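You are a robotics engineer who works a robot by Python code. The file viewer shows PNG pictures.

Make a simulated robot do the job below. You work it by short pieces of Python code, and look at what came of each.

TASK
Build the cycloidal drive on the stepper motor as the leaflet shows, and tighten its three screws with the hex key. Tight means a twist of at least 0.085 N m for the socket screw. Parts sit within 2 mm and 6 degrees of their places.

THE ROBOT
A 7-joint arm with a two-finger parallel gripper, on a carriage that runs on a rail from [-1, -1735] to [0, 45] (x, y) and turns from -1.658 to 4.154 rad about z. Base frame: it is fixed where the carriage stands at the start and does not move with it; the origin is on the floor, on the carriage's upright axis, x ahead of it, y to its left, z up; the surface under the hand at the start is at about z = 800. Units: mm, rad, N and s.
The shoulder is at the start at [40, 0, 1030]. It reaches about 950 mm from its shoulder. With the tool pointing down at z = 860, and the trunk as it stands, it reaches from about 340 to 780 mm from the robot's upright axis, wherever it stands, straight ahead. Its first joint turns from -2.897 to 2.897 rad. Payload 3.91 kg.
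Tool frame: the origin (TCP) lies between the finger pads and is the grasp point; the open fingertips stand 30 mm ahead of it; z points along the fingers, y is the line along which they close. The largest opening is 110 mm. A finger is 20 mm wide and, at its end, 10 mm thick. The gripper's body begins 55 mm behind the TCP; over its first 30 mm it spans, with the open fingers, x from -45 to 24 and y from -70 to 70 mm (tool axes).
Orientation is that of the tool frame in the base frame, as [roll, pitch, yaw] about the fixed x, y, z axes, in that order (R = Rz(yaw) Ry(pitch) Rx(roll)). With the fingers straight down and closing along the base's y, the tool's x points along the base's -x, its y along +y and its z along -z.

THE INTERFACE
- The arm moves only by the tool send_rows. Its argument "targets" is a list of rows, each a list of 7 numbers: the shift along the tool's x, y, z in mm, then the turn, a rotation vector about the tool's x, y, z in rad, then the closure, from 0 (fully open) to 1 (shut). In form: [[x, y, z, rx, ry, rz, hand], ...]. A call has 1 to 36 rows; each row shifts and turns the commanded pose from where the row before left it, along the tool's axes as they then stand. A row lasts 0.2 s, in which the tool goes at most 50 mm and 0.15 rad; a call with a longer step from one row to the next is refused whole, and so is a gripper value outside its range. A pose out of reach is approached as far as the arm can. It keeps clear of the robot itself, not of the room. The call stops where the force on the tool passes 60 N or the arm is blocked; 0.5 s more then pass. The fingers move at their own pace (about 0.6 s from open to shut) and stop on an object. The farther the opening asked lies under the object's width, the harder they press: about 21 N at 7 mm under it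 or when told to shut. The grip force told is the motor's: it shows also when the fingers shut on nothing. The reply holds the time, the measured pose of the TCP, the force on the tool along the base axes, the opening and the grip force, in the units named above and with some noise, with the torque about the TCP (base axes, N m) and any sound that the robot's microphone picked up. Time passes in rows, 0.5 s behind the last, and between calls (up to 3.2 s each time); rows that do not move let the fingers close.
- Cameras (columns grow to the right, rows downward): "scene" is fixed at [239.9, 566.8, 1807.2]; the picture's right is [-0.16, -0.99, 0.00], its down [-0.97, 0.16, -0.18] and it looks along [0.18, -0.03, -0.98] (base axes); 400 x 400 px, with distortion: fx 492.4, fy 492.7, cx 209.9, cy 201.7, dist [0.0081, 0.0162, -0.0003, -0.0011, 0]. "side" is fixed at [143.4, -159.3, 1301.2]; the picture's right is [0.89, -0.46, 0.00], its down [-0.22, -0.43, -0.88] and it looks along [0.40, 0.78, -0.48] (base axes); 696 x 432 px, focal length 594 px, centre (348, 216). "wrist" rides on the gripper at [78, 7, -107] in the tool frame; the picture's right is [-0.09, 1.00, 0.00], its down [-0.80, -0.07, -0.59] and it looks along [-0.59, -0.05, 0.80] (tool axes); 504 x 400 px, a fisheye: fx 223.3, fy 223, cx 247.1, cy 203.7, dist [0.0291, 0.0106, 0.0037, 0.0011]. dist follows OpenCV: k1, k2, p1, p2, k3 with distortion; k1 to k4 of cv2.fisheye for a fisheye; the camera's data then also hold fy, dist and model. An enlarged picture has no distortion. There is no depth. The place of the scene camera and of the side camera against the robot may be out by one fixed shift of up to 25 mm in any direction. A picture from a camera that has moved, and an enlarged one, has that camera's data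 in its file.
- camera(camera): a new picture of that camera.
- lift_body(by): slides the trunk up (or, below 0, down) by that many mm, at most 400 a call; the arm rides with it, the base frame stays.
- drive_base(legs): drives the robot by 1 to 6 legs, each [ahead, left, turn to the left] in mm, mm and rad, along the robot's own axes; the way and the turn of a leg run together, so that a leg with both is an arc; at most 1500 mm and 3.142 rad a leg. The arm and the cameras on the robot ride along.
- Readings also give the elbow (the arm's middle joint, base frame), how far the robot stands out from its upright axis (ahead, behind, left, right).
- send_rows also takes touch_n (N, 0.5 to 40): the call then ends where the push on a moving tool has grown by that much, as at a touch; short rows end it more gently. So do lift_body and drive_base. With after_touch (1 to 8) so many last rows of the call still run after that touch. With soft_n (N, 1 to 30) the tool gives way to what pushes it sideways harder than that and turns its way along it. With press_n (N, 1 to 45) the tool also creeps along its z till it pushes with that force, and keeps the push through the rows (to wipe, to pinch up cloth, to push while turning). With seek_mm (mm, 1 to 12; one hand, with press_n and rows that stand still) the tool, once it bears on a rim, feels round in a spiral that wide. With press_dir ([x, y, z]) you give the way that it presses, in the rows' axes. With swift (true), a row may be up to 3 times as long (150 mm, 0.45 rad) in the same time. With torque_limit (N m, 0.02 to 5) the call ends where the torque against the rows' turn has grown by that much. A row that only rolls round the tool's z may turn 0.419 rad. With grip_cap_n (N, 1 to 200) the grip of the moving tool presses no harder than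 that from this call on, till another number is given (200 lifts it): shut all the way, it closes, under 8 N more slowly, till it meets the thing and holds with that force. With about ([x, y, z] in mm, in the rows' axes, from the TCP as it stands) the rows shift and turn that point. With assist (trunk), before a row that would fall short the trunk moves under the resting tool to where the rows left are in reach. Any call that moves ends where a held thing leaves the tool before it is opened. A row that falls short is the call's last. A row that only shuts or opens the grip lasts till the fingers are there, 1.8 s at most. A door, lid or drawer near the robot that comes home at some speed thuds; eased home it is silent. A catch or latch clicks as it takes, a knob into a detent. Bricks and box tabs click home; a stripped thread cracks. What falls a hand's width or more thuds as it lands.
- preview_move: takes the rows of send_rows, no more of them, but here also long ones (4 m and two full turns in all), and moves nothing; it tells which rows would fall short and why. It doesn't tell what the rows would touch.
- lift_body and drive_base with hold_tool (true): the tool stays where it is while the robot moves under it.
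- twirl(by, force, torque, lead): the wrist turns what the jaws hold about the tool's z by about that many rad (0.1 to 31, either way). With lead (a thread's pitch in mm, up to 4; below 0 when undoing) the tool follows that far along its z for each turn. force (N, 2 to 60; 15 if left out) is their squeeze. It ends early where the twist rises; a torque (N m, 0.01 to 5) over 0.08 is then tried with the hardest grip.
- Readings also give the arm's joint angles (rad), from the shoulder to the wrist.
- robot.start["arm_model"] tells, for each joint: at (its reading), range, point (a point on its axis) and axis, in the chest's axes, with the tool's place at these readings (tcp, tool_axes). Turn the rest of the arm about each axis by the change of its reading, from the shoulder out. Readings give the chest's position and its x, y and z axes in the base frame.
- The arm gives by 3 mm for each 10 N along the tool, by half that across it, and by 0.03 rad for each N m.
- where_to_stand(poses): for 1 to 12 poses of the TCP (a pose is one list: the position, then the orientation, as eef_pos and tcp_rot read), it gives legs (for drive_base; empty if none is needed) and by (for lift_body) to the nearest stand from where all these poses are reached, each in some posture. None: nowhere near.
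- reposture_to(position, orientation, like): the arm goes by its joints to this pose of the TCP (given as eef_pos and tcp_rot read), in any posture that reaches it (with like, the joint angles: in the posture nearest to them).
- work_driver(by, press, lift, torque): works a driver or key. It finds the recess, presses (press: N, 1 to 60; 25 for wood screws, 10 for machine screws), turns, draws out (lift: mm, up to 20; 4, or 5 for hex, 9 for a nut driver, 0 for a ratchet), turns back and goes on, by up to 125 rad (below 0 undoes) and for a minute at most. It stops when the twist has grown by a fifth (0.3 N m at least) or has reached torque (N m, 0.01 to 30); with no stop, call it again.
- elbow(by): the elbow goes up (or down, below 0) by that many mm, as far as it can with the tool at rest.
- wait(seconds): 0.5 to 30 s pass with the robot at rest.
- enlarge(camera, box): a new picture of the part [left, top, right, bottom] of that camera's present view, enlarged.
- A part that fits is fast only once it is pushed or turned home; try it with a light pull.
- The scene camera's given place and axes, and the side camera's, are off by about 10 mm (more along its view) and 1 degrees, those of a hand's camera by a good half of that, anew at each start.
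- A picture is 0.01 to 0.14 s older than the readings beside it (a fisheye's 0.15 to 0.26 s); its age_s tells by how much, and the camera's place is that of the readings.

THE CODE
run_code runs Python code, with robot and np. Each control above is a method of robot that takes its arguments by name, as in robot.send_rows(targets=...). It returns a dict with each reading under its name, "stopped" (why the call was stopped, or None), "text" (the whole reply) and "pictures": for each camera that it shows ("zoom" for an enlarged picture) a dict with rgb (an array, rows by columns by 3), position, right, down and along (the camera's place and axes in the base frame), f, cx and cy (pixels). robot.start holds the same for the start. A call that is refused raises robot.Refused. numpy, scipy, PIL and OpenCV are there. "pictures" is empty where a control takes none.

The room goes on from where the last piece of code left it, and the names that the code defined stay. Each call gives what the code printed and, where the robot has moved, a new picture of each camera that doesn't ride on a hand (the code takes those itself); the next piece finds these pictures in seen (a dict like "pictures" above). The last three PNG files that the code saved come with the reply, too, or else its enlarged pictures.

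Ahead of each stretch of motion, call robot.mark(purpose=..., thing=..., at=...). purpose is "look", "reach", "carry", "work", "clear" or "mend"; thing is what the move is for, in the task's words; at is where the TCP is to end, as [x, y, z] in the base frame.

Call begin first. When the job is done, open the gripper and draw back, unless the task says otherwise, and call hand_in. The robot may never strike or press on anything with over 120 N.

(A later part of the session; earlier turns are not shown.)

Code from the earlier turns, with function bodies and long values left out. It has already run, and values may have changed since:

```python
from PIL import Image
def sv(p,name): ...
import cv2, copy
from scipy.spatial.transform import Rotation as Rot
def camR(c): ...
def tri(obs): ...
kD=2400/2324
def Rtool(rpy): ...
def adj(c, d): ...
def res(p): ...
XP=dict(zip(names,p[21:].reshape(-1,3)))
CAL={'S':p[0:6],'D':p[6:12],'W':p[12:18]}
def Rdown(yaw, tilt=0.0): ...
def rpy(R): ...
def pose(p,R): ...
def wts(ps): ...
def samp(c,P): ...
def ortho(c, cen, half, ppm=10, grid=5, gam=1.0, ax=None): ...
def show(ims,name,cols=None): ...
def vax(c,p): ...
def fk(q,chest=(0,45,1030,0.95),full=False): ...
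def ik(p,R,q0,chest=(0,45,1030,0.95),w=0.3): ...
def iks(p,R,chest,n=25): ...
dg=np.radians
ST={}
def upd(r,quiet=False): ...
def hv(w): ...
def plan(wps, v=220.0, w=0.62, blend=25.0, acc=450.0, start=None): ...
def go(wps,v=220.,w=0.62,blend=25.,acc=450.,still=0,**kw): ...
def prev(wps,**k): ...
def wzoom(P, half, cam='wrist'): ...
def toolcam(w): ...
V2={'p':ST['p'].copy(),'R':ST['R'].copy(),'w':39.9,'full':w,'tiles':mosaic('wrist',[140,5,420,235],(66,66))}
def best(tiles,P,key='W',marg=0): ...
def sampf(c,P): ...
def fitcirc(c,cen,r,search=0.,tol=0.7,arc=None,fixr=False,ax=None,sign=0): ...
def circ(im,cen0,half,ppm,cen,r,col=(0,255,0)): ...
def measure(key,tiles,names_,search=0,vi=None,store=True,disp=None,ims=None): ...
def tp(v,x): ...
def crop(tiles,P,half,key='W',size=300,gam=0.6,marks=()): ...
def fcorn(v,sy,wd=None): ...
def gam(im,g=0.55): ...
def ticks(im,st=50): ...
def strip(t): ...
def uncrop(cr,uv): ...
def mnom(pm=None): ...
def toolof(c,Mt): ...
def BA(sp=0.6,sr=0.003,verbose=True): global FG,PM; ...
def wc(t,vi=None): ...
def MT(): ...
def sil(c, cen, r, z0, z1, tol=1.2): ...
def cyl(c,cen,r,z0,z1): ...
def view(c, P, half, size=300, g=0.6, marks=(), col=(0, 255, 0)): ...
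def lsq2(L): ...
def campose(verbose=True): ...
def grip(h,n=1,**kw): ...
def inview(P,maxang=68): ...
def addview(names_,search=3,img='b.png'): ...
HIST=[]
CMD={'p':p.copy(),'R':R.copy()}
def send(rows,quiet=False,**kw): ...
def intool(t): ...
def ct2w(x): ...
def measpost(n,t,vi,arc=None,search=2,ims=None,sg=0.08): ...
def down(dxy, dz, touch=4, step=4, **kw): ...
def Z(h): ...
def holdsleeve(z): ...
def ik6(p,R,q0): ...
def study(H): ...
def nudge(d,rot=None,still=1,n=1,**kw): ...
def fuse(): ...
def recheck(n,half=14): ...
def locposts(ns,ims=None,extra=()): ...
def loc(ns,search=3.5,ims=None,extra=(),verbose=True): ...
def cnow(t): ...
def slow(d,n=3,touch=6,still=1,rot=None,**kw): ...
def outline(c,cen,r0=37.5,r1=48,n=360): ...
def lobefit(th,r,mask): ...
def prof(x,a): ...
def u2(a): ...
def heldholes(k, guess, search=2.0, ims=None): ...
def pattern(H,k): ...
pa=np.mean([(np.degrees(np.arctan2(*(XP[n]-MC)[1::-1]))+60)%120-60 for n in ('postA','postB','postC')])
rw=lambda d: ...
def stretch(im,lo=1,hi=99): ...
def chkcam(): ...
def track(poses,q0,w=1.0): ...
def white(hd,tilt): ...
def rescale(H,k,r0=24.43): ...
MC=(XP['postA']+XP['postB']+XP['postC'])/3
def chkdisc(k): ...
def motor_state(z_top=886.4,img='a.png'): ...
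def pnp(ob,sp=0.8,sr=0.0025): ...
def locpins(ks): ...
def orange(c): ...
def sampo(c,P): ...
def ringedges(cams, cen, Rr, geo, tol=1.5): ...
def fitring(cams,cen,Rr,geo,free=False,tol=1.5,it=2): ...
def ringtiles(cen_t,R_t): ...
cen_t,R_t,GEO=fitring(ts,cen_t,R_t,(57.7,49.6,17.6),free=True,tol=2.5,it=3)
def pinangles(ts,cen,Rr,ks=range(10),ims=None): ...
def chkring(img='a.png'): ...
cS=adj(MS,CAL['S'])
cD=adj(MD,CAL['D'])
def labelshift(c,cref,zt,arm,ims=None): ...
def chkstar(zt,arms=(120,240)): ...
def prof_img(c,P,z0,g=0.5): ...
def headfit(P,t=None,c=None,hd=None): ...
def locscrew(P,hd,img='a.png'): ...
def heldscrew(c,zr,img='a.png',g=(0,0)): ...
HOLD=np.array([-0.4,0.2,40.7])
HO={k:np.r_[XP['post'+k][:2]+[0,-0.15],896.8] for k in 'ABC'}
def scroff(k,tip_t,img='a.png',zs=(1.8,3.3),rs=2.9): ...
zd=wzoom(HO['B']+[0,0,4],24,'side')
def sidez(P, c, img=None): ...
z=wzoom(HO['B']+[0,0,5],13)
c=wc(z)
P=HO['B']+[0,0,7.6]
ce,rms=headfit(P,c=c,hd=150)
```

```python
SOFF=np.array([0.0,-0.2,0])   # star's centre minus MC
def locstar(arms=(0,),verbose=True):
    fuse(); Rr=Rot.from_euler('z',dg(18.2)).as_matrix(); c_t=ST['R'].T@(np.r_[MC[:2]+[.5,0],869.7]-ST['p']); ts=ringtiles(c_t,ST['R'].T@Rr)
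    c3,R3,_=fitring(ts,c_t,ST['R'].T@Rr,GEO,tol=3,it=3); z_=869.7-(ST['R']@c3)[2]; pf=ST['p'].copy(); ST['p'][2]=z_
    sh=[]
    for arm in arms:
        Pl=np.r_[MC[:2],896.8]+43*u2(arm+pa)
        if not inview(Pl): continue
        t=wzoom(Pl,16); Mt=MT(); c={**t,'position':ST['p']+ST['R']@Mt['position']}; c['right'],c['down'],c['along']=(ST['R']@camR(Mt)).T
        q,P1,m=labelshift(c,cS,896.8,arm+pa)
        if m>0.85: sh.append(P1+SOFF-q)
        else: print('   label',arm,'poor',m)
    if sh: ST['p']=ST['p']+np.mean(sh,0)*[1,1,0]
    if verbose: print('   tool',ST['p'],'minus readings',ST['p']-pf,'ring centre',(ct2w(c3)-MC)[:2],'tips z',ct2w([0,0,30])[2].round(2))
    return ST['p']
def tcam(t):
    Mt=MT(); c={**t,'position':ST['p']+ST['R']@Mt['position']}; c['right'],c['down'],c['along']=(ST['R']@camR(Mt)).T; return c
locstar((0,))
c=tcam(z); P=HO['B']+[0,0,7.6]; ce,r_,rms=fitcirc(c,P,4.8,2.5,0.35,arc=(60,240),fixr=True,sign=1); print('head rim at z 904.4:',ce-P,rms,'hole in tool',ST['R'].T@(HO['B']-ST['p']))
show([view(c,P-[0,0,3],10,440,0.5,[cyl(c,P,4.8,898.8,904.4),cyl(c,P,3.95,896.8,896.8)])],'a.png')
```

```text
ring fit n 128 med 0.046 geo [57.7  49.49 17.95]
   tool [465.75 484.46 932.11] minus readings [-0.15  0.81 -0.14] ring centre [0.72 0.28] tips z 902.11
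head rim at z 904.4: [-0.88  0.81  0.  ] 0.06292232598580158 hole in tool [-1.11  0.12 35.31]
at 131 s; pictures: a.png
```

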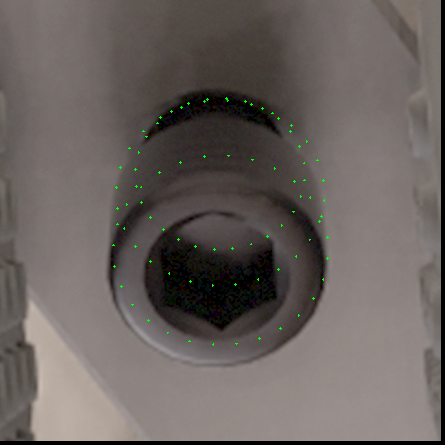

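```python
robot.mark(purpose='work',thing='first screw, run in by the fingers',at=[float(a) for a in HO['B']+[0,0,33]])
send([[-0.9,0.1,-0.9,0,0,0,ST['h']],Z(ST['h'])]); locstar((0,)); print('hole in tool',ST['R'].T@(HO['B']-ST['p']), 'tilt',np.degrees(ST['R'][:2,2])); print(ST['r']['text'][-420:])
show([np.zeros((8,8,3),np.uint8)],'a.png')
```

```text
t 131.7 p [464.4 483.9 934.1] rpy [3.139, 0.0, -0.52] F [0.1, -0.3, 0.4] M [0.02, 0.01, -0.01] w 17.6 g 0.0 q [ 0.47  0.76  0.5   1.42 -0.39  1.06 -1.61] stop None
    ["joints allow a turn about the tool's z of: [5.411, -1.745]"]
   pose [463.75 484.62 932.71] act-cmd [-0.93 -1.69  1.93] [-0.15  0.1   0.32]
   ring fit n 132 med 0.046 geo [57.7  49.49 17.95]
   tool [465.27 484.47 932.79] minus readings [ 1.2   0.21 -0.61] ring centre [0.73 0.28] tips z 902.79
hole in tool [-0.72 -0.1  35.99] tilt [-0.02 -0.13]
 17.6
grasp_force: 0.0
joint angles: [0.475, 0.759, 0.504, 1.422, -0.393, 1.061, -1.609]
elbow: [275.4, 211.1, 1285.7]
joints allow a turn about the tool's z of: [5.411, -1.745]
trunk travel left (down, up): [-476.0, 114.0]
robot x, y, heading: [0.1, 40.9, 0.904]
stands out: [692.0, 1638.0, 281.0, 1320.0]
chest position: [-0.9, 45.3, 1031.0]
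chest axes: [[0.6173, 0.7868, 0.0], [-0.7868, 0.6173, 0.0], [0.0, 0.0, 1.0]]
at 132 s; pictures: scene, side, a.png
```

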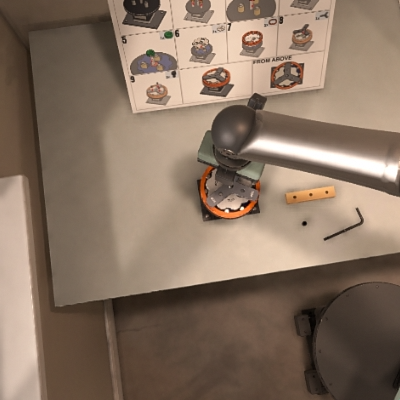

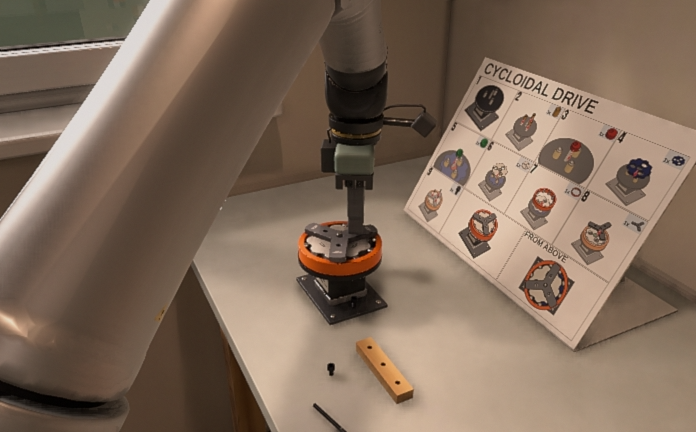

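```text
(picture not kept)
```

```python
def after(r):
    upd(r); ST['h']=hv(r['width']); ST['p'],ST['R']=campose(False); HIST.append({'tr':[],'q':ST['q'].copy(),'act':(ST['p'].copy(),ST['R'].copy())}); CMD['p'],CMD['R']=ST['p'].copy(),ST['R'].copy(); return r
r=after(robot.twirl(by=12.5,force=8,torque=0.04,lead=0.9))
print('heading',np.degrees(np.arctan2(-ST['R'][1,0],-ST['R'][0,0])))
z=wzoom(HO['B']+[0,0,3],22); sv(z,'a.png'); zd=wzoom(HO['B']+[0,0,4],24,'side'); sv(zd,'b.png')
```

```text
t 166.2 p [464.  485.2 931.8] rpy [-3.138, -0.006, 2.674] F [0.9, 0.1, 0.0] M [0.02, -0.06, 0.01] w 15.2 g 0.0 q [-0.01  0.72 -0.26  1.42  0.2   1.03  1.08] stop None
    ['mean force: [0.04, 0.01, 0.16]', 'fingers rolled: 12.497', 'strokes: 5']
heading -26.786198134564454
at 166 s; pictures: scene, side, a.png, b.png
```

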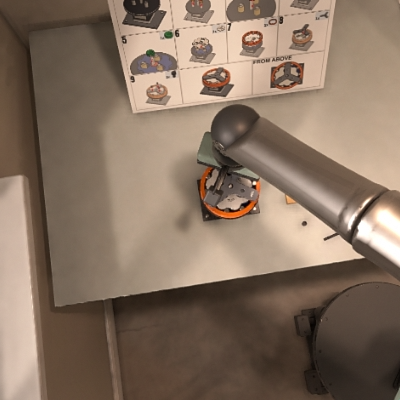

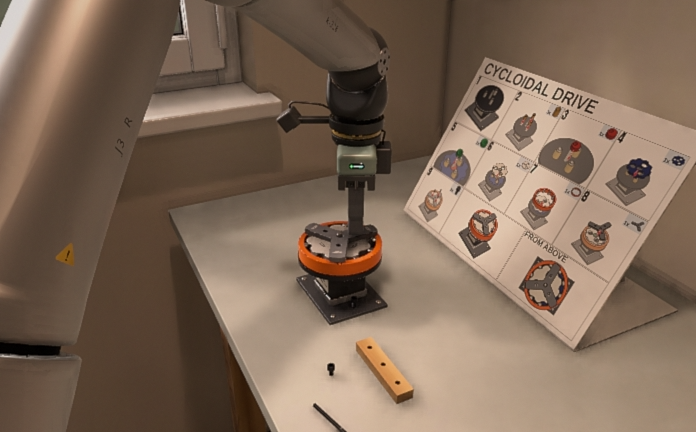

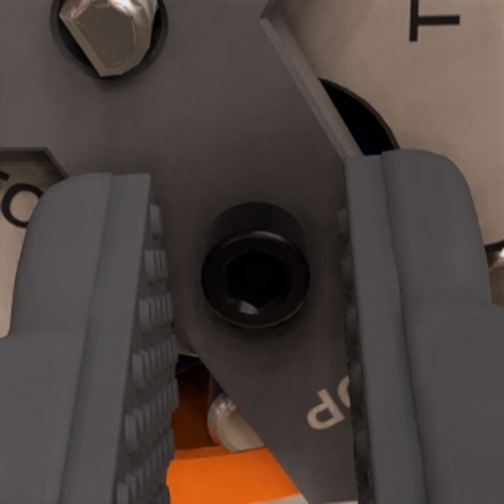

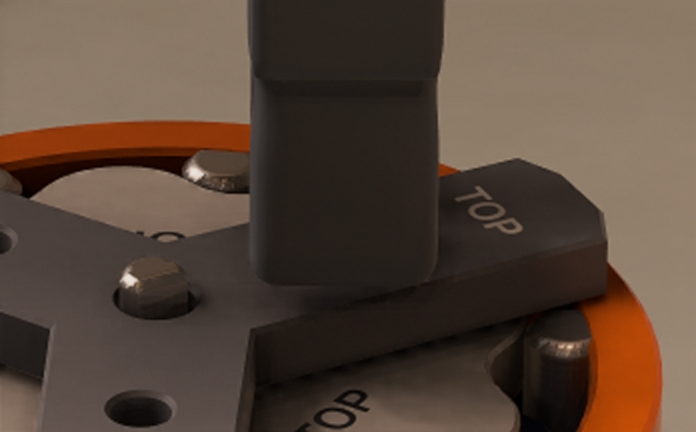

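```python
def headz(k,img='a.png',zs=None):
    # height of the head's top, taking the screw to stand on its post's axis
    z=wzoom(HO[k]+[0,0,4],12); c=tcam(z); A=np.r_[XP['post'+k][:2],0]; v=A-c['position']; hd=np.degrees(np.arctan2(v[1],v[0])); P=A+[0,0,904.]
    ce,r_,rms=fitcirc(c,P,4.8,2.5,0.35,arc=(hd-75,hd+75),fixr=True,sign=1); d=ce-c['position']; t=(v[:2]@d[:2])/(d[:2]@d[:2]); Q=c['position']+t*d
    print('   head top',round(Q[2]+.45,2),'gap to star',round(Q[2]+.45-6-896.8,2),'side miss',(Q-A)[:2],'rms',round(rms,2))
    show([view(c,Q-[0,0,2],9,380,0.45,[cyl(c,Q,4.8,Q[2]-5.5,Q[2])])],img); return Q[2]+.45
x,zt=chkstar(896.9,(120,240)); SOFF[:2]=x[:2]; locstar((120,240)); print('hole in tool',ST['R'].T@(XP['postB']+[0,0,14]-ST['p'])); headz('B')
```

```text
120 [-2.5   0.79 -0.87] [2.82 2.82] 0.24 0.98
   240 [-0.   -0.11 -0.26] [0. 0.] 0.99 0.97
star offset [-1.25  1.06] turn 1.92 top z 896.33
   ring fit n 186 med 0.043 geo [57.7  49.49 17.95]
   tool [463.34 486.03 931.61] minus readings [-0.97  0.73 -0.22] ring centre [-0.54  1.63] tips z 901.61
hole in tool [-1.86 -0.24 27.59]
   head top 900.68 gap to star -2.12 side miss [0.09 0.15] rms 0.0
at 166 s; pictures: a.png
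```

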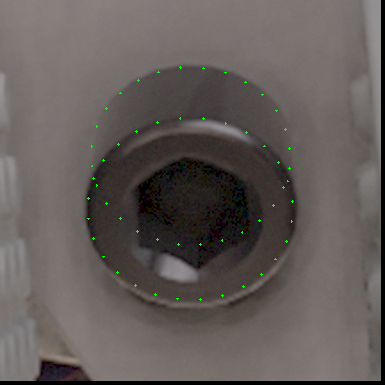

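```python
def chkstar(zt=896.65,arms=(0,120,240)):
    c1=adj(wzoom(np.r_[MC[:2],zt],58,'scene'),CAL['S']); c2=adj(wzoom(np.r_[MC[:2],zt],55,'side'),CAL['D']); out={}
    for arm in arms:
        q1,P1,m1=labelshift(c1,cS,zt,arm+pa); q2,_,m2=labelshift(c2,cS,zt,arm+pa)
        print('   label',arm,'scene',(q1-P1)[:2] if m1>.85 else '-','side',(q2-P1)[:2] if m2>.85 else '-')
SOFF[:2]=[0,-0.2]; chkstar(); locstar((120,240)); print('hole in tool',ST['R'].T@(XP['postB']+[0,0,14]-ST['p'])); headz('B')
```

```text
label 0 scene - side [ 0.01 -0.17]
   label 120 scene - side [ 0.11 -0.11]
   label 240 scene [-0.   -0.11] side [-0.02 -0.13]
   ring fit n 185 med 0.045 geo [57.7  49.49 17.95]
   tool [464.58 484.78 931.62] minus readings [ 0.91 -0.83 -0.09] ring centre [0.72 0.37] tips z 901.62
hole in tool [-0.18  0.31 27.6 ]
   head top 903.99 gap to star 1.19 side miss [-0.13 -0.2 ] rms 0.0
at 166 s; pictures: a.png
```

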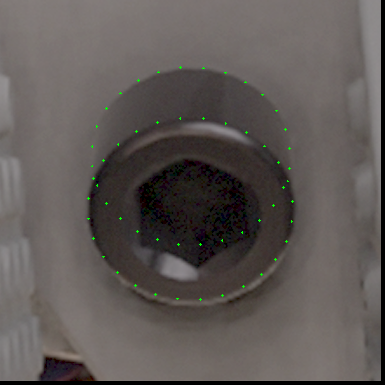

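```python
r=after(robot.twirl(by=16,force=8,torque=0.04,lead=1.1))
hd=np.degrees(np.arctan2(-ST['R'][1,0],-ST['R'][0,0])); print('heading',hd)
chkstar(); locstar((0,120,240)); headz('B'); zd=wzoom(HO['B']+[0,0,4],24,'side'); sv(zd,'b.png')
```

```text
t 233.4 p [465.6 485.4 930.7] rpy [3.141, -0.008, 2.586] F [0.2, -0.3, 0.1] M [-0.01, 0.0, 0.01] w 35.4 g 0.0 q [-0.03  0.73 -0.29  1.42  0.23  1.02  1.15] stop None
    ['mean force: [-0.11, -0.16, 0.24]', 'fingers rolled: 13.544', 'strokes: 8']
heading -31.83476101938442
   label 0 scene - side [-0.03 -0.21]
   label 120 scene - side [ 0.12 -0.1 ]
   label 240 scene [ 0.   -0.11] side [-0.01 -0.12]
   ring fit n 190 med 0.048 geo [57.7  49.49 17.95]
   tool [464.47 484.78 930.59] minus readings [-0.44 -0.14  0.07] ring centre [0.75 0.4 ] tips z 900.59
   head top 901.93 gap to star -0.87 side miss [-0.09 -0.12] rms 0.04
at 233 s; pictures: scene, side, a.png, b.png
```

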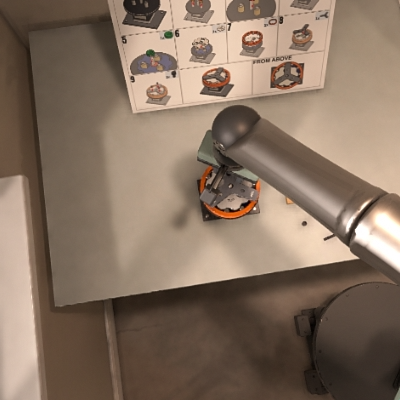

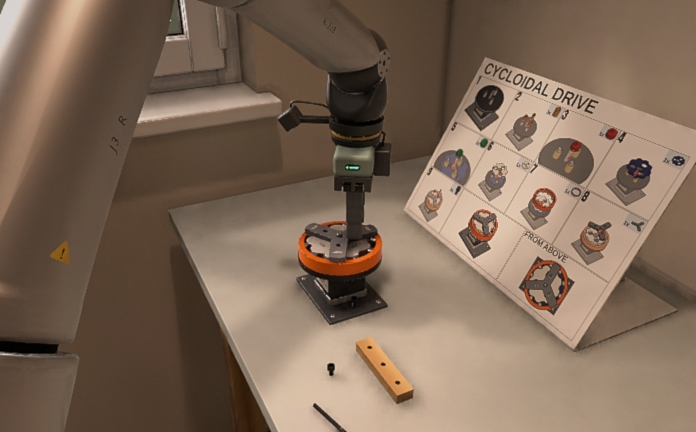

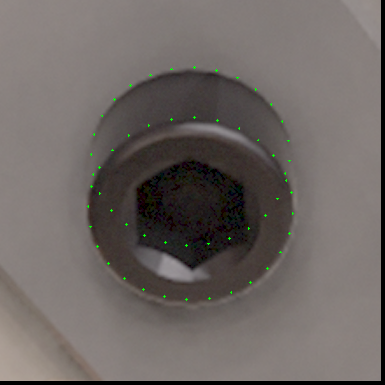

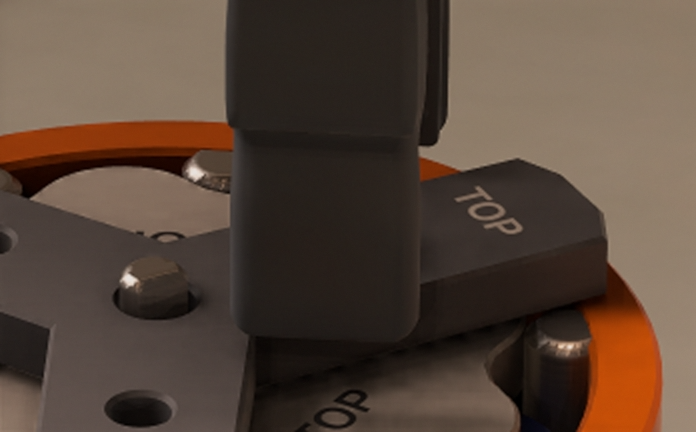

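```python
print(r['text']); print({k:v for k,v in r.items() if k not in('text','pictures')}.keys())
```

```text
time: 233.4
eef_pos: [465.6, 485.4, 930.7]
tcp_rot: [3.141, -0.008, 2.586]
ft_force: [0.2, -0.3, 0.1]
mean force: [-0.11, -0.16, 0.24]
moment: [-0.01, 0.0, 0.01]
width: 35.4
grasp_force: 0.0
joint angles: [-0.028, 0.726, -0.291, 1.424, 0.232, 1.025, 1.147]
elbow: [198.6, 294.5, 1294.3]
trunk travel left (down, up): [-476.0, 114.0]
robot x, y, heading: [0.1, 40.9, 0.904]
stands out: [692.0, 1638.0, 282.0, 1320.0]
chest position: [-1.0, 45.3, 1031.0]
chest axes: [[0.6173, 0.7868, 0.0], [-0.7868, 0.6173, 0.0], [0.0, 0.0, 1.0]]
fingers rolled: 13.544
strokes: 8
dict_keys(['stopped', 'time', 'eef_pos', 'tcp_rot', 'ft_force', 'mean force', 'moment', 'width', 'grasp_force', 'joint angles', 'elbow', 'trunk travel left (down, up)', 'robot x, y, heading', 'stands out', 'chest position', 'chest axes', 'fingers rolled', 'strokes'])
at 233 s; pictures: none, as the robot has not moved
```

```python
def hexfit(c,P,r=2.62,ims=None,search=0.6,g=0.45):
    # angle (mod 60) of the socket's flats' normals, and its centre
    th=np.radians(np.arange(0,360,3)); best_=None; O=np.arange(-search,search+.01,.15)
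    e=np.stack([np.cos(th),np.sin(th),0*th],1); sc=[]
    for a in np.arange(0,60,1.):
        rr=r/np.cos((th-dg(a)+np.pi/6)%(np.pi/3)-np.pi/6); C=P+np.array([[x,y,0] for x in O for y in O])
        s=(sampf(c,C[:,None,:]+((rr+.22)[:,None]*e)[None])-sampf(c,C[:,None,:]+((rr-.22)[:,None]*e)[None])).sum(2); s=np.tanh(s/3).mean(1); sc.append((s.max(),a,C[s.argmax()]))
    s,a,C=max(sc,key=lambda x:x[0])
    if ims is not None:
        im=stretch(ortho(c,P,6,24,0,g),1,80); im=np.ascontiguousarray(im)
        for k in range(6): q=C-P+r/np.cos(np.pi/6)*u2(a+30+60*k); cv2.circle(im,(int((q[0]+6)*24),int((6-q[1])*24)),2,(0,255,0),-1)
        ims.append(im)
    return a,C,round(s,2),round(min(x[0] for x in sc),2)
ims=[]; P=np.r_[XP['scr1'][:2],814.2]
for c in (cS,cD,adj(wzoom(P,9,'scene'),CAL['S']),wc(best(V2['tiles'],P),2)): print(hexfit(c,P,ims=ims))
P=np.r_[XP['postB'][:2],902.0]; print(hexfit(tcam(wzoom(P,10)),P,ims=ims,search=1.0)); show(ims,'a.png')
```

```text
(np.float64(12.0), array([357.25, 339.72, 814.2 ]), np.float32(0.61), np.float32(0.53))
(np.float64(14.0), array([358.  , 340.62, 814.2 ]), np.float32(0.86), np.float32(0.71))
(np.float64(24.0), array([357.25, 339.57, 814.2 ]), np.float32(0.45), np.float32(0.3))
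(np.float64(17.0), array([357.7 , 340.17, 814.2 ]), np.float32(0.37), np.float32(0.29))
(np.float64(55.0), array([464.58, 484.88, 902.  ]), np.float32(0.83), np.float32(0.51))
at 233 s; pictures: a.png
```

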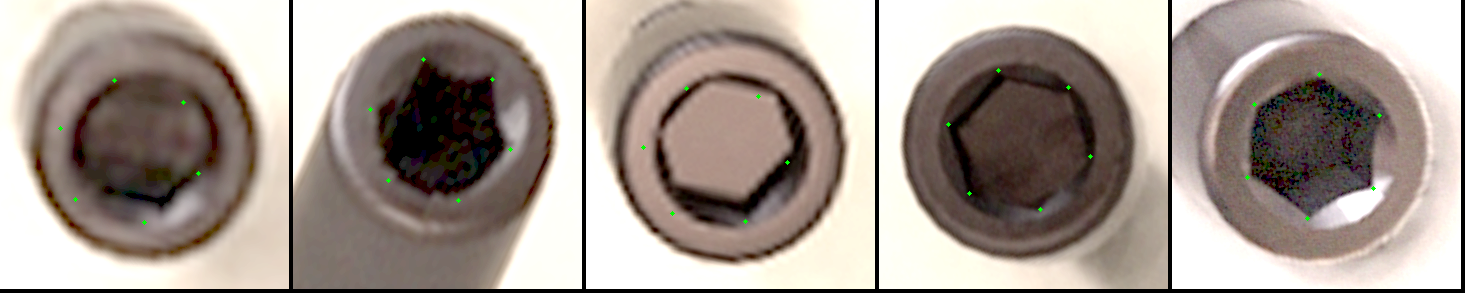

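```python
p=ST['p'].copy()
robot.mark(purpose='clear',thing='first screw',at=[float(a) for a in p+[0,0,25]])
R1=Rdown(dg(-14)); gK=np.r_[XP['scr1'][:2],841.0]; tgt=gK+[0,0,15]
wps=[(p+[0,0,22],None,hv(35.4)),(np.r_[gK[:2]+[22,34],p[2]+12],R1,hv(22)),(tgt+[0,0,40],None),(tgt,None)]
rows,poses=plan(wps,v=200,blend=20,acc=350); print(np.array([np.r_[a[0]+30*a[1][:,2],110*(1-r_[6])] for a,r_ in zip(poses,rows)]))
robot.mark(purpose='reach',thing='second screw',at=[float(a) for a in gK])
send(rows+[Z(hv(22))]*2)
def sidehead(k,img='b.png',ret=False):
    A=np.r_[XP['post'+k][:2],900.]; zd=adj(wzoom(A,14,'side'),CAL['D']); ce,r_,rms=fitcirc(zd,A+[0,0,2.4],4.8,2.5,0.35,arc=(10,115),fixr=True,sign=1); v=A-zd['position']; d=ce-zd['position']; Q=zd['position']+d*(v[:2]@d[:2])/(d[:2]@d[:2])
    print('   side: head',k,'top',round(Q[2]+.4,2),'miss',(Q-A)[:2]); im=view(zd,A,10,360,0.5,[cyl(zd,A,4.8,896.65,902.3)])
    if ret: return im
    show([im],img)
sidehead('B'); chkstar()
P=np.r_[XP['scr1'][:2],814.5]; x=locscrew(P,-14); print('err',ST['p']-tgt)
```

```text
[[464.26 484.86 906.75  35.4 ]
 [461.34 481.03 920.32  22.  ]
 [443.63 457.78 920.14  22.  ]
 [420.81 427.8  917.44  22.  ]
 [397.98 397.83 914.74  22.  ]
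 [377.25 369.91 906.24  22.  ]
 [363.64 348.97 878.2   22.  ]
 [357.88 340.07 850.95  22.  ]
 [357.85 340.02 832.24  22.  ]
 [357.85 340.02 826.    22.  ]]
t 235.9 p [358.5 341.2 857.6] rpy [-3.14, 0.003, 2.899] F [0.0, 0.1, 0.2] M [0.04, -0.01, -0.03] w 22.3 g 0.0 q [ 0.04  0.49 -0.22  2.12  0.2   0.55  0.74] stop None
    ['mean force: [-0.36, 0.16, 0.19]', "joints allow a turn about the tool's z of: [3.142, -4.887]"]
   pose [359.54 341.18 856.89] act-cmd [1.88 1.5  1.26] [-0.12 -0.01  0.13]
   side: head B top 901.72 miss [-0.85  0.44]
   label 0 scene [-0.04 -0.25] side [-0.02 -0.2 ]
   label 120 scene [ 0.1  -0.28] side -
   label 240 scene [ 0.   -0.11] side -
   head rim in tool [ 0.97 -2.03 42.71] rms 0.001 tips z 827.21
err [1.35 1.83 1.21]
at 236 s; pictures: scene, side, b.png, a.png
```

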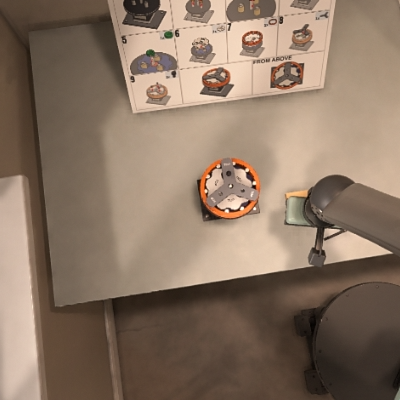

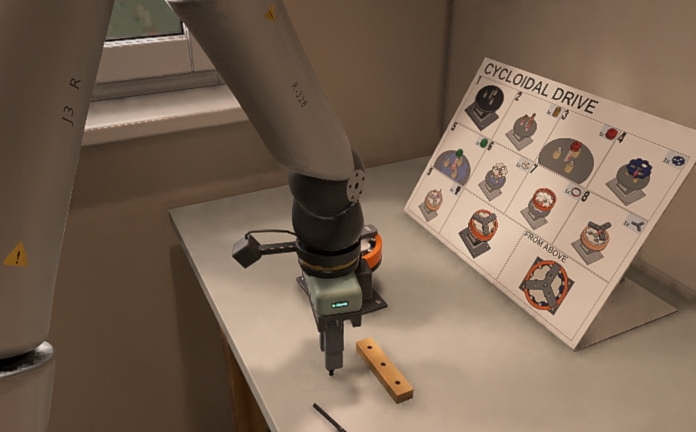

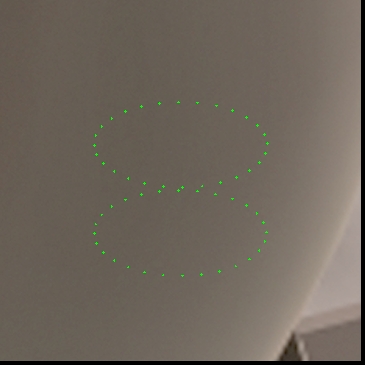

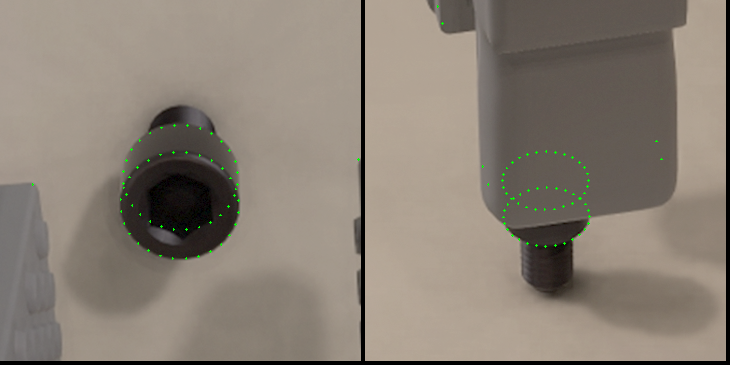

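```python
ST['h']=hv(18.5); slow((gK-ST['p'])*[0.85,0.85,1]+[0,0,-0.2],n=3)
x=locscrew(P,-14)
```

```text
t 237.1 p [356.  339.7 840.4] rpy [-3.14, 0.005, 2.899] F [-0.5, -0.5, -0.3] M [0.02, 0.0, -0.02] w 18.1 g 0.1 q [ 0.05  0.52 -0.21  2.13  0.21  0.5   0.72] stop None
    ["joints allow a turn about the tool's z of: [3.142, -4.887]"]
   pose [356.18 338.13 839.9 ] act-cmd [-0.32 -0.04  0.69] [-0.07 -0.04  0.09]
   head rim in tool [-0.96  0.85 25.84] rms 0.044 tips z 810.34
at 237 s; pictures: scene, side, a.png
```

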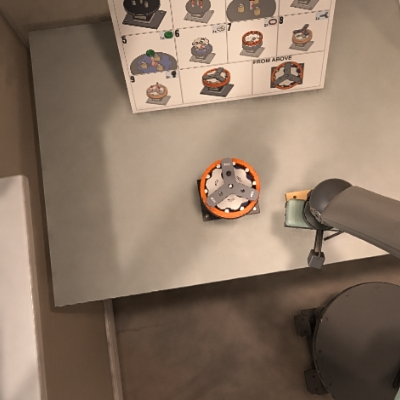

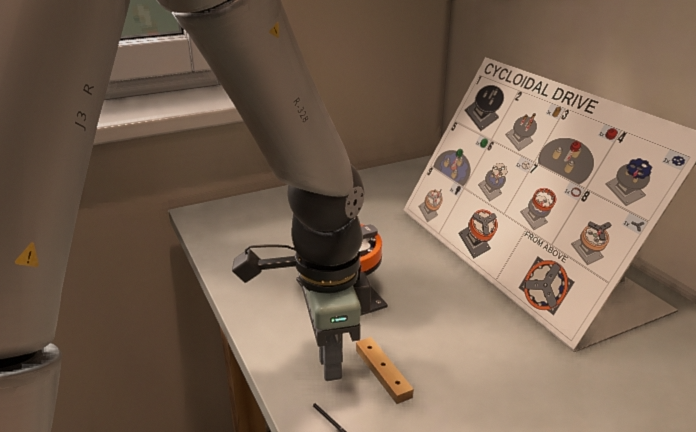

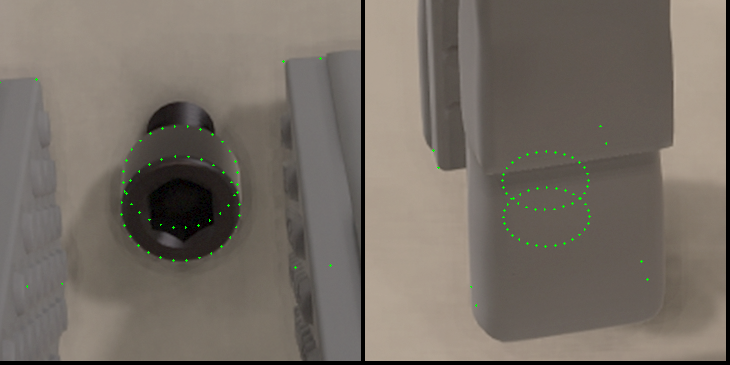

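```python
send([[-0.7,0.5,-0.3,0,0,0,hv(15.4)],Z(hv(15.4)),Z(hv(12.2)),Z(hv(9)),Z(1.0),Z(1.0)])
fuse(); zr=ST['p'][2]-814.5; ce,tip=heldscrew(intool(wzoom(ct2w([0,0,31]),13)),(zr+26.0)/2,'c.png'); print(zr)
HOLD=np.r_[(ce[:2]+tip[:2])/2,ce[2]+14.5]; p=ST['p'].copy(); tgt=HO['C']+[0,0,8]-R1@HOLD
if 7.8<ST['r']['width']<9.6:
    robot.mark(purpose='carry',thing='second screw',at=[float(a) for a in tgt-[0,0,13]])
    wps=[(p+[1,3,55],R1),(np.r_[p[:2]+[24,58],tgt[2]+16],None),(tgt+[0,0,14],None),(tgt,None)]
    print(np.array([a[0]+a[1]@HOLD for a in plan(wps,v=200,blend=22,acc=350)[1]]))
    go(wps,v=200,blend=22,acc=350,still=2)
    locstar((0,120,240)); print('tip - hole',ct2w(HOLD)-HO['C']); off,hgt=scroff('C',HOLD,'a.png',zs=(2.5,3.3)); sidehead('B')
```

```text
t 238.5 p [357.8 338.9 839.7] rpy [-3.14, 0.005, 2.899] F [-0.6, 0.5, -0.6] M [-0.02, 0.02, 0.03] w 8.7 g 19.9 q [ 0.06  0.52 -0.21  2.13  0.21  0.5   0.72] stop None
    ['mean force: [-0.12, -0.25, 0.28]', "joints allow a turn about the tool's z of: [3.142, -4.887]"]
   pose [356.89 337.95 840.73] act-cmd [-0.41 -0.53  1.22] [-0.11  0.03  0.17]
   rim [-0.23  0.07 25.86] 0.004764599149631161 shank end [-0.19  0.13 40.06] 0.003114232036828675
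25.71609568402539
[[357.78 338.76 806.54]
 [358.11 339.88 826.6 ]
 [360.27 345.51 858.28]
 [370.03 368.86 887.69]
 [380.33 393.49 915.64]
 [394.67 427.43 920.23]
 [409.91 463.45 919.58]
 [422.83 493.99 918.73]
 [427.54 505.13 910.54]
 [427.92 506.03 904.8 ]]
t 241.0 p [426.6 506.1 945.1] rpy [3.14, 0.0, 2.892] F [0.6, -0.3, -0.3] M [0.03, 0.05, -0.02] w 8.7 g 19.9 q [-0.07  0.67 -0.23  1.47  0.17  1.02  0.95] stop None
    ['mean force: [0.32, -0.14, -0.11]', "joints allow a turn about the tool's z of: [2.618, -4.712]"]
   pose [428.54 505.88 945.43] act-cmd [0.34 0.26 0.68] [-0.04 -0.1  -0.19]
   err [ 0.85 -0.1   0.27] [ 0.1  -0.01 -0.33]
   ring fit n 173 med 0.046 geo [57.7  49.49 17.95]
   label 0 poor 0.80762446
   tool [426.34 506.11 945.6 ] minus readings [-1.23  0.12  0.34] ring centre [0.66 0.34] tips z 915.6
tip - hole [-1.34  0.19  8.44]
   offset [-0.81 -0.14] (wrist alone [-1.07 -0.05] ) tip above star 8.2 shank r 2.23 rms 0.1 0.05 hole in side [ 0.21 -0.69]
   side: head B top 900.94 miss [-1.23  0.63]
at 241 s; pictures: scene, side, c.png, a.png, b.png
```

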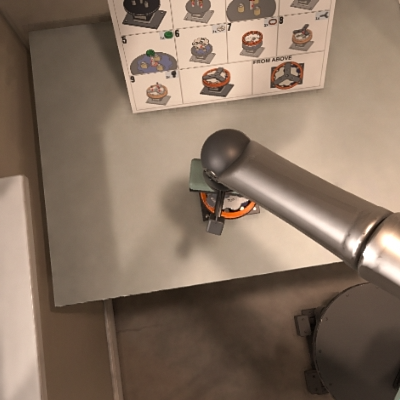

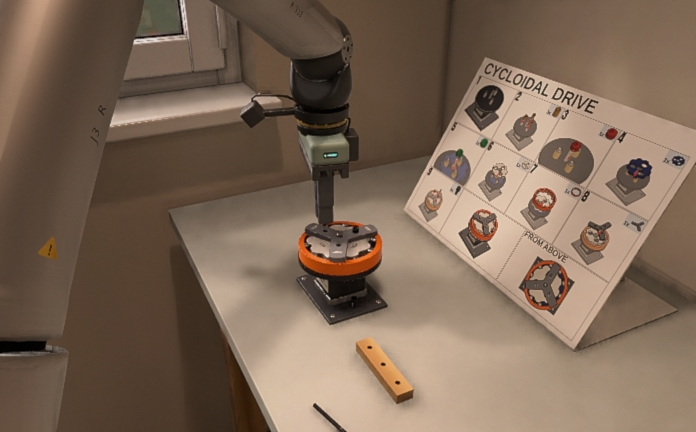

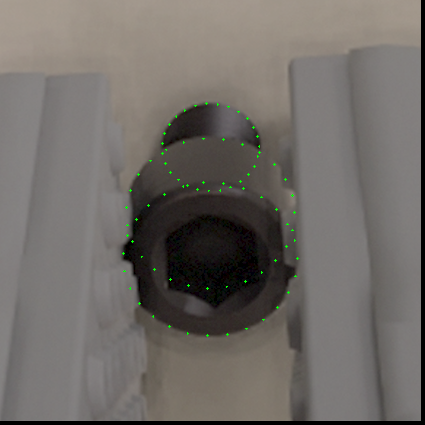

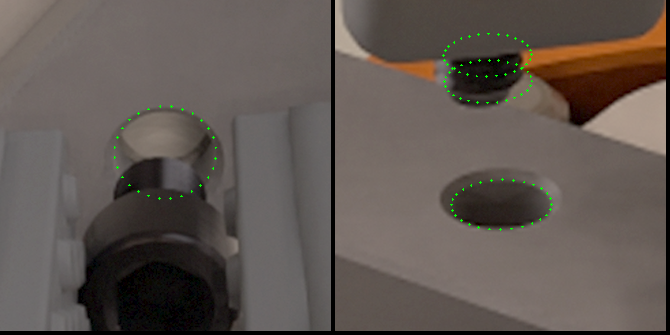

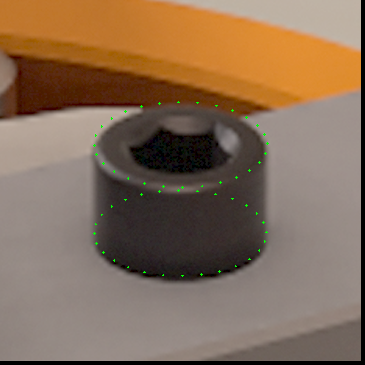

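```python
slow([0.85,-0.15,-6.3],n=3)
locstar((120,240)); e=ct2w(HOLD)-HO['C']; print('tip - hole',e); show([np.zeros((8,8,3),np.uint8)],'a.png')
```

```text
t 242.0 p [427.6 505.6 940.2] rpy [3.14, 0.0, 2.892] F [0.5, -0.2, 0.4] M [0.0, 0.01, 0.02] w 8.7 g 20.1 q [-0.07  0.68 -0.23  1.47  0.17  1.01  0.95] stop None
    ["joints allow a turn about the tool's z of: [2.618, -4.712]"]
   pose [428.66 504.03 939.66] act-cmd [-0.37 -1.45  1.22] [-0.01 -0.06 -0.2 ]
   ring fit n 173 med 0.046 geo [57.7  49.49 17.95]
   tool [428.29 504.7  938.89] minus readings [ 0.16 -0.11 -1.04] ring centre [0.57 0.34] tips z 908.89
tip - hole [ 0.6  -1.21  1.73]
at 242 s; pictures: scene, side, a.png
```

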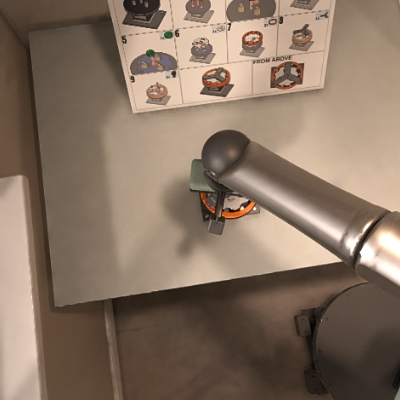

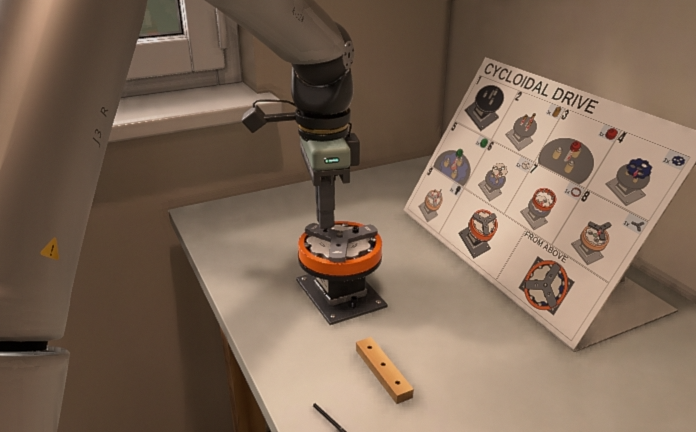

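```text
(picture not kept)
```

```python
slow([-0.4,0.8,0],n=1)
locstar((120,240)); e=ct2w(HOLD)-HO['C']; print('tip - hole',e)
if np.linalg.norm(e[:2])<0.9:
    send([rw([0,0,-1.5])]*5+[Z(1.0)],touch_n=3.5); locstar((120,240)); print('tip',ct2w(HOLD)-HO['C'])
    ce,tip=heldscrew(intool(wzoom(ct2w([0,0,31]),13)),25.86,'a.png')
else: show([np.zeros((8,8,3),np.uint8)],'a.png')
```

```text
t 242.6 p [427.8 506.4 938.6] rpy [3.14, 0.0, 2.892] F [0.0, -0.4, -0.1] M [0.01, -0.01, -0.04] w 8.7 g 20.4 q [-0.07  0.68 -0.23  1.47  0.17  1.01  0.95] stop None
    ["joints allow a turn about the tool's z of: [2.618, -4.712]"]
   pose [427.49 506.15 939.32] act-cmd [-1.14 -0.12  0.88] [ 0.06 -0.13 -0.2 ]
   ring fit n 164 med 0.05 geo [57.7  49.49 17.95]
   tool [428.34 505.4  939.05] minus readings [ 0.7  -0.88  0.09] ring centre [0.6  0.35] tips z 909.05
tip - hole [ 0.68 -0.49  1.89]
t 244.5 p [428.3 506.8 931.9] rpy [-3.138, -0.001, 2.89] F [-0.2, -0.1, 0.4] M [-0.05, -0.01, -0.03] w 8.7 g 20.3 q [-0.07  0.69 -0.23  1.47  0.17  1.    0.95] stop stopped in row 6: the force on the tool changed by as much as was asked; the commanded pose now lies on the row's line, as far along as the tool got
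    ["joints allow a turn about the tool's z of: [2.618, -4.712]", "stopped in row 6: the force on the tool changed by as much as was asked; the commanded pose now lies on the row's line, as far along as the tool got"]
   pose [428.25 506.   931.74] act-cmd [-0.36 -0.27  0.8 ] [-0.24  0.03 -0.27]
   ring fit n 169 med 0.045 geo [57.7  49.49 17.95]
   tool [428.19 505.75 931.16] minus readings [-0.08 -0.66 -0.66] ring centre [0.64 0.32] tips z 901.16
tip [ 0.43 -0.34 -6.  ]
   rim [ 0.03  0.21 25.86] 0.00916162788831801 shank end [-2.01  0.53 40.06] 0.05100446436697279
at 244 s; pictures: scene, side, a.png
```

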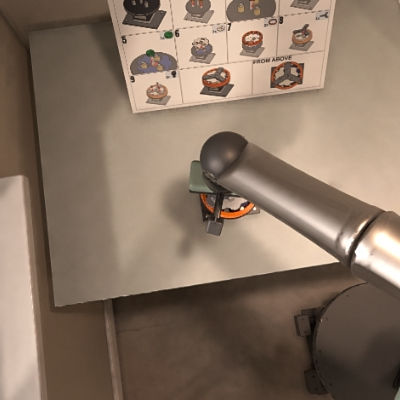

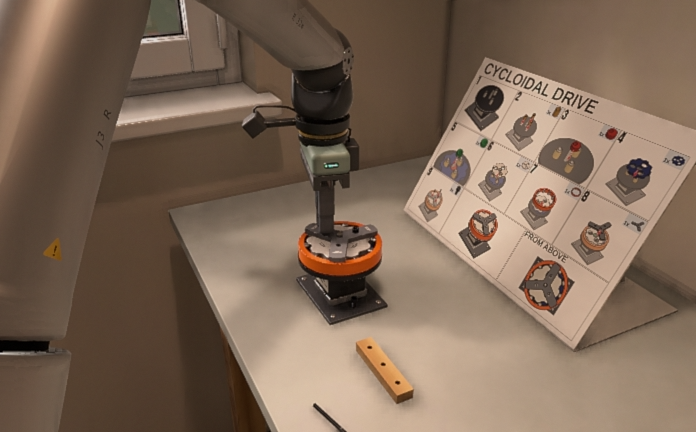

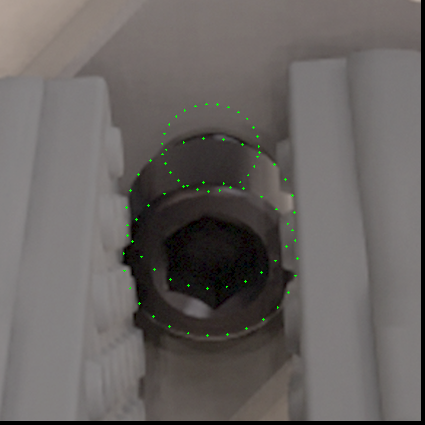

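```python
robot.mark(purpose='work',thing='second screw, run in by the fingers',at=[float(a) for a in HO['C']+[0,0,33]])
r=after(robot.twirl(by=21,force=8,torque=0.04,lead=0.7))
hd=np.degrees(np.arctan2(-ST['R'][1,0],-ST['R'][0,0])); print('heading',hd)
locstar((0,120,240)); headz('C'); zd=wzoom(HO['C']+[0,0,4],24,'side'); sv(zd,'b.png')
```

```text
t 304.8 p [428.4 507.3 928.6] rpy [-3.136, -0.002, 0.706] F [0.4, 0.2, 0.2] M [0.0, 0.0, 0.0] w 15.6 g 0.0 q [-0.36  0.8  -0.72  1.48  0.57  1.08  2.86] stop None
    ['mean force: [0.13, -0.05, -0.16]', 'fingers rolled: 20.996', 'strokes: 8']
heading -139.5287232758153
   ring fit n 173 med 0.046 geo [57.7  49.49 17.95]
   label 120 poor 0.17239578
   label 240 poor 0.5833806
   tool [428.04 506.38 927.71] minus readings [ 0.2  -0.09 -0.74] ring centre [0.88 0.35] tips z 897.71
   head top 902.73 gap to star -0.07 side miss [-0.01  0.01] rms 0.0
at 305 s; pictures: scene, side, a.png, b.png
```

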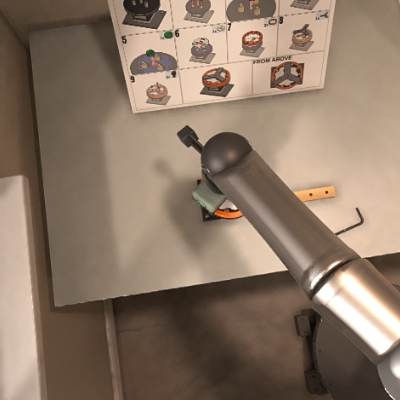

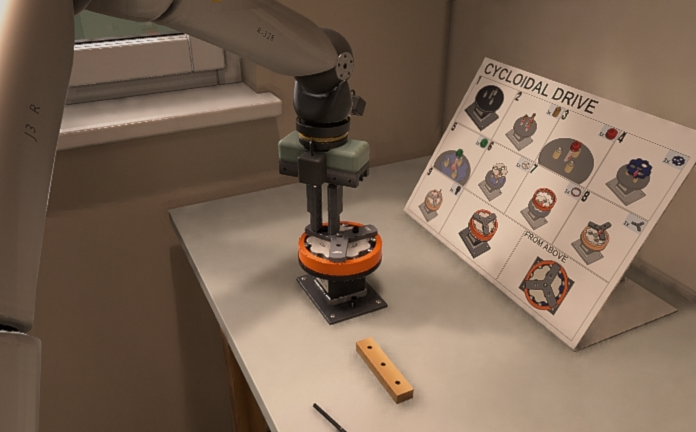

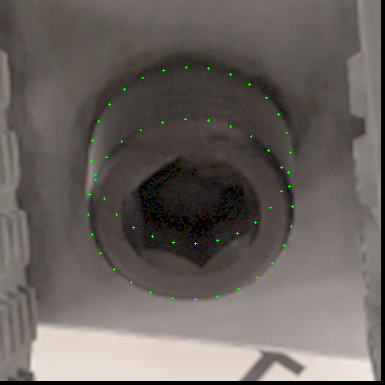

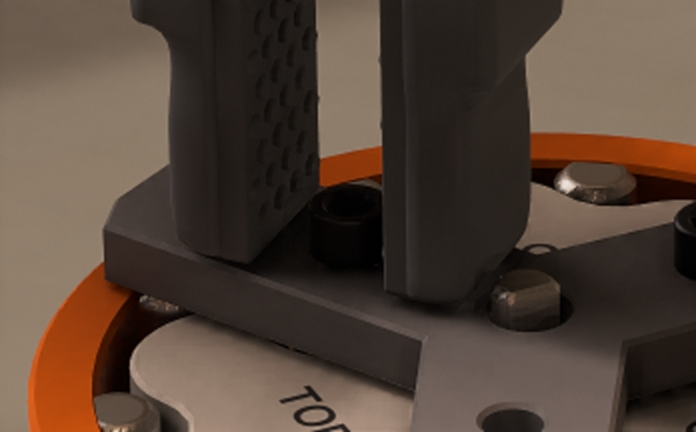

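```python
print('plate corner',tri([(cS,(1255,674)),(cD,np.array((987,941))*kD)]))
c3=adj(wzoom([440,441,812],14,'side'),CAL['D']); ce,r_,rms=fitcirc(c3,[440,441.3,819.5],4.8,2,0.35,arc=(0,130),fixr=True,sign=1); print(ce,rms); ims=[]
print(hexfit(c3,ce-[0,0,.3],ims=ims)); ims.append(view(c3,ce-[0,0,7],11,289,0.4,[cyl(c3,ce,4.8,814,819.5),cyl(c3,ce,2.9,805.5,805.5)])); show(ims,'a.png'); S3=ce.copy()
def third(P,hd=90,tilt=55):
    R=Rdown(dg(hd-180),-dg(tilt)); corner=P+[0,0,-8.0]-1.0*u2(hd); tip=corner+9.5*R[:,0]; return tip-30*R[:,2],R
g3,R3_=third(S3); p=ST['p'].copy(); h3=g3-38*u2(90)+[0,0,14]
wps=[(p+[0,0,24],None),(p+[4,-85,30],Rdown(dg(-118),-dg(22))),(h3+[0,-18,55],R3_),(h3,None),(g3,None)]
rows,poses=plan(wps,v=200); qs=track(poses,ST['q']); print(g3,qs[[3,7,-4,-1]]); print(robot.preview_move(targets=rows)['text'])
```

```text
plate corner (array([396.03, 426.28, 805.01]), [np.float64(0.20152088948780325), np.float64(0.20152088948781505)])
[440.81 442.69 819.5 ] 0.006516435580177915
(np.float64(29.0), array([440.96, 442.84, 819.2 ]), np.float32(0.75), np.float32(0.63))
[440.81 422.56 836.49] [[-0.34  0.59 -0.68  1.74  0.59  0.81  2.55  0.  ]
 [ 0.07  0.41 -0.35  2.05  1.14  0.55  1.51  0.  ]
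 [ 0.42  0.65 -0.21  2.09  1.62  1.01  0.52  0.  ]
 [ 0.37  0.77 -0.16  2.02  1.75  0.96  0.46  0.  ]]
every row is in reach
at 305 s; pictures: scene, side, a.png
```

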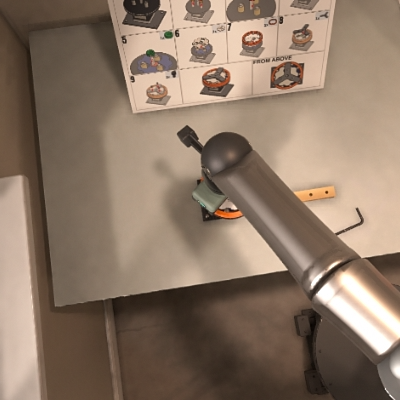

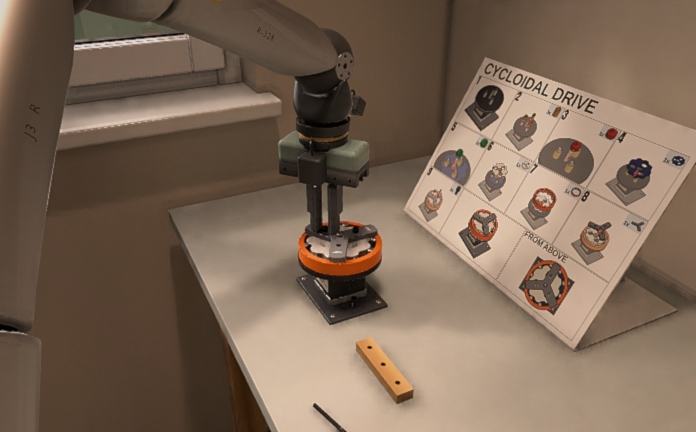

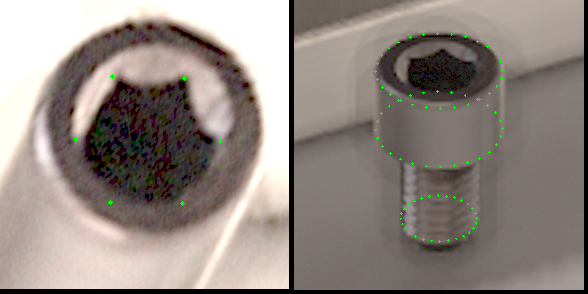

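```python
def third(P,hd=90,tilt=55):
    R=Rdown(dg(hd-180),-dg(tilt)); corner=P+[0,0,-8.8]+0.0*u2(hd); tip=corner+9.5*R[:,0]; return tip-30*R[:,2],R
g3,R3_=third(S3); h3=g3-32*u2(90)+[0,0,10]
robot.mark(purpose='clear',thing='second screw',at=[float(a) for a in p+[0,0,25]])
wps=[(p+[0,0,26],None),(p+[4,-90,34],Rdown(dg(-118),-dg(22)),hv(22)),(h3+[0,-20,60],R3_),(h3,None)]
rows,poses=plan(wps,v=200,w=0.65,blend=18,acc=350); print(np.array([np.r_[a[0]+a[1]@[9.5,0,30],a[0]+a[1]@[-9.5,0,30]] for a in poses]))
robot.mark(purpose='reach',thing='third screw, under the platform',at=[float(a) for a in g3])
send(rows+[Z(hv(22))]*2); sv(ST['w'],'w.png'); z=wzoom(S3-[0,8,5],34); Image.fromarray(gam(z['rgb'],0.5)).save('a.png')
```

```text
[[435.2  512.69 904.69 420.75 500.36 904.66]
 [435.41 510.82 921.98 421.07 498.37 921.78]
 [437.08 495.21 926.43 423.73 481.79 924.79]
 [438.81 476.17 929.63 426.87 461.79 926.23]
 [440.22 457.07 933.06 429.85 442.   927.94]
 [441.28 438.07 936.57 432.64 422.57 929.77]
 [441.87 430.3  931.35 434.78 414.85 922.86]
 [442.14 425.3  923.96 436.53 410.24 913.83]
 [442.14 419.96 916.79 438.01 405.56 905.11]
 [441.9  414.23 909.8  439.21 400.76 896.67]
 [441.44 408.08 902.94 440.14 395.79 888.5 ]
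 [440.85 403.03 893.67 440.77 392.04 878.18]
 [440.81 412.76 862.73 440.81 401.86 847.16]
 [440.81 419.38 842.88 440.81 408.48 827.32]
 [440.81 421.58 836.26 440.81 410.69 820.7 ]]
t 308.4 p [441.2 391.3 846.5] rpy [3.131, -0.961, 1.582] F [0.4, 0.9, 0.2] M [-0.01, 0.0, -0.04] w 21.7 g 0.1 q [ 0.48  0.73 -0.1   2.06  1.68  0.95  0.43] stop None
    ['mean force: [-0.02, -0.01, 0.06]', "joints allow a turn about the tool's z of: [2.443, -3.491]"]
   pose [440.42 390.93 846.2 ] act-cmd [ 0.36  0.15 -0.15] [ 0.13 -0.36 -0.1 ]
at 308 s; pictures: scene, side, w.png, a.png
```

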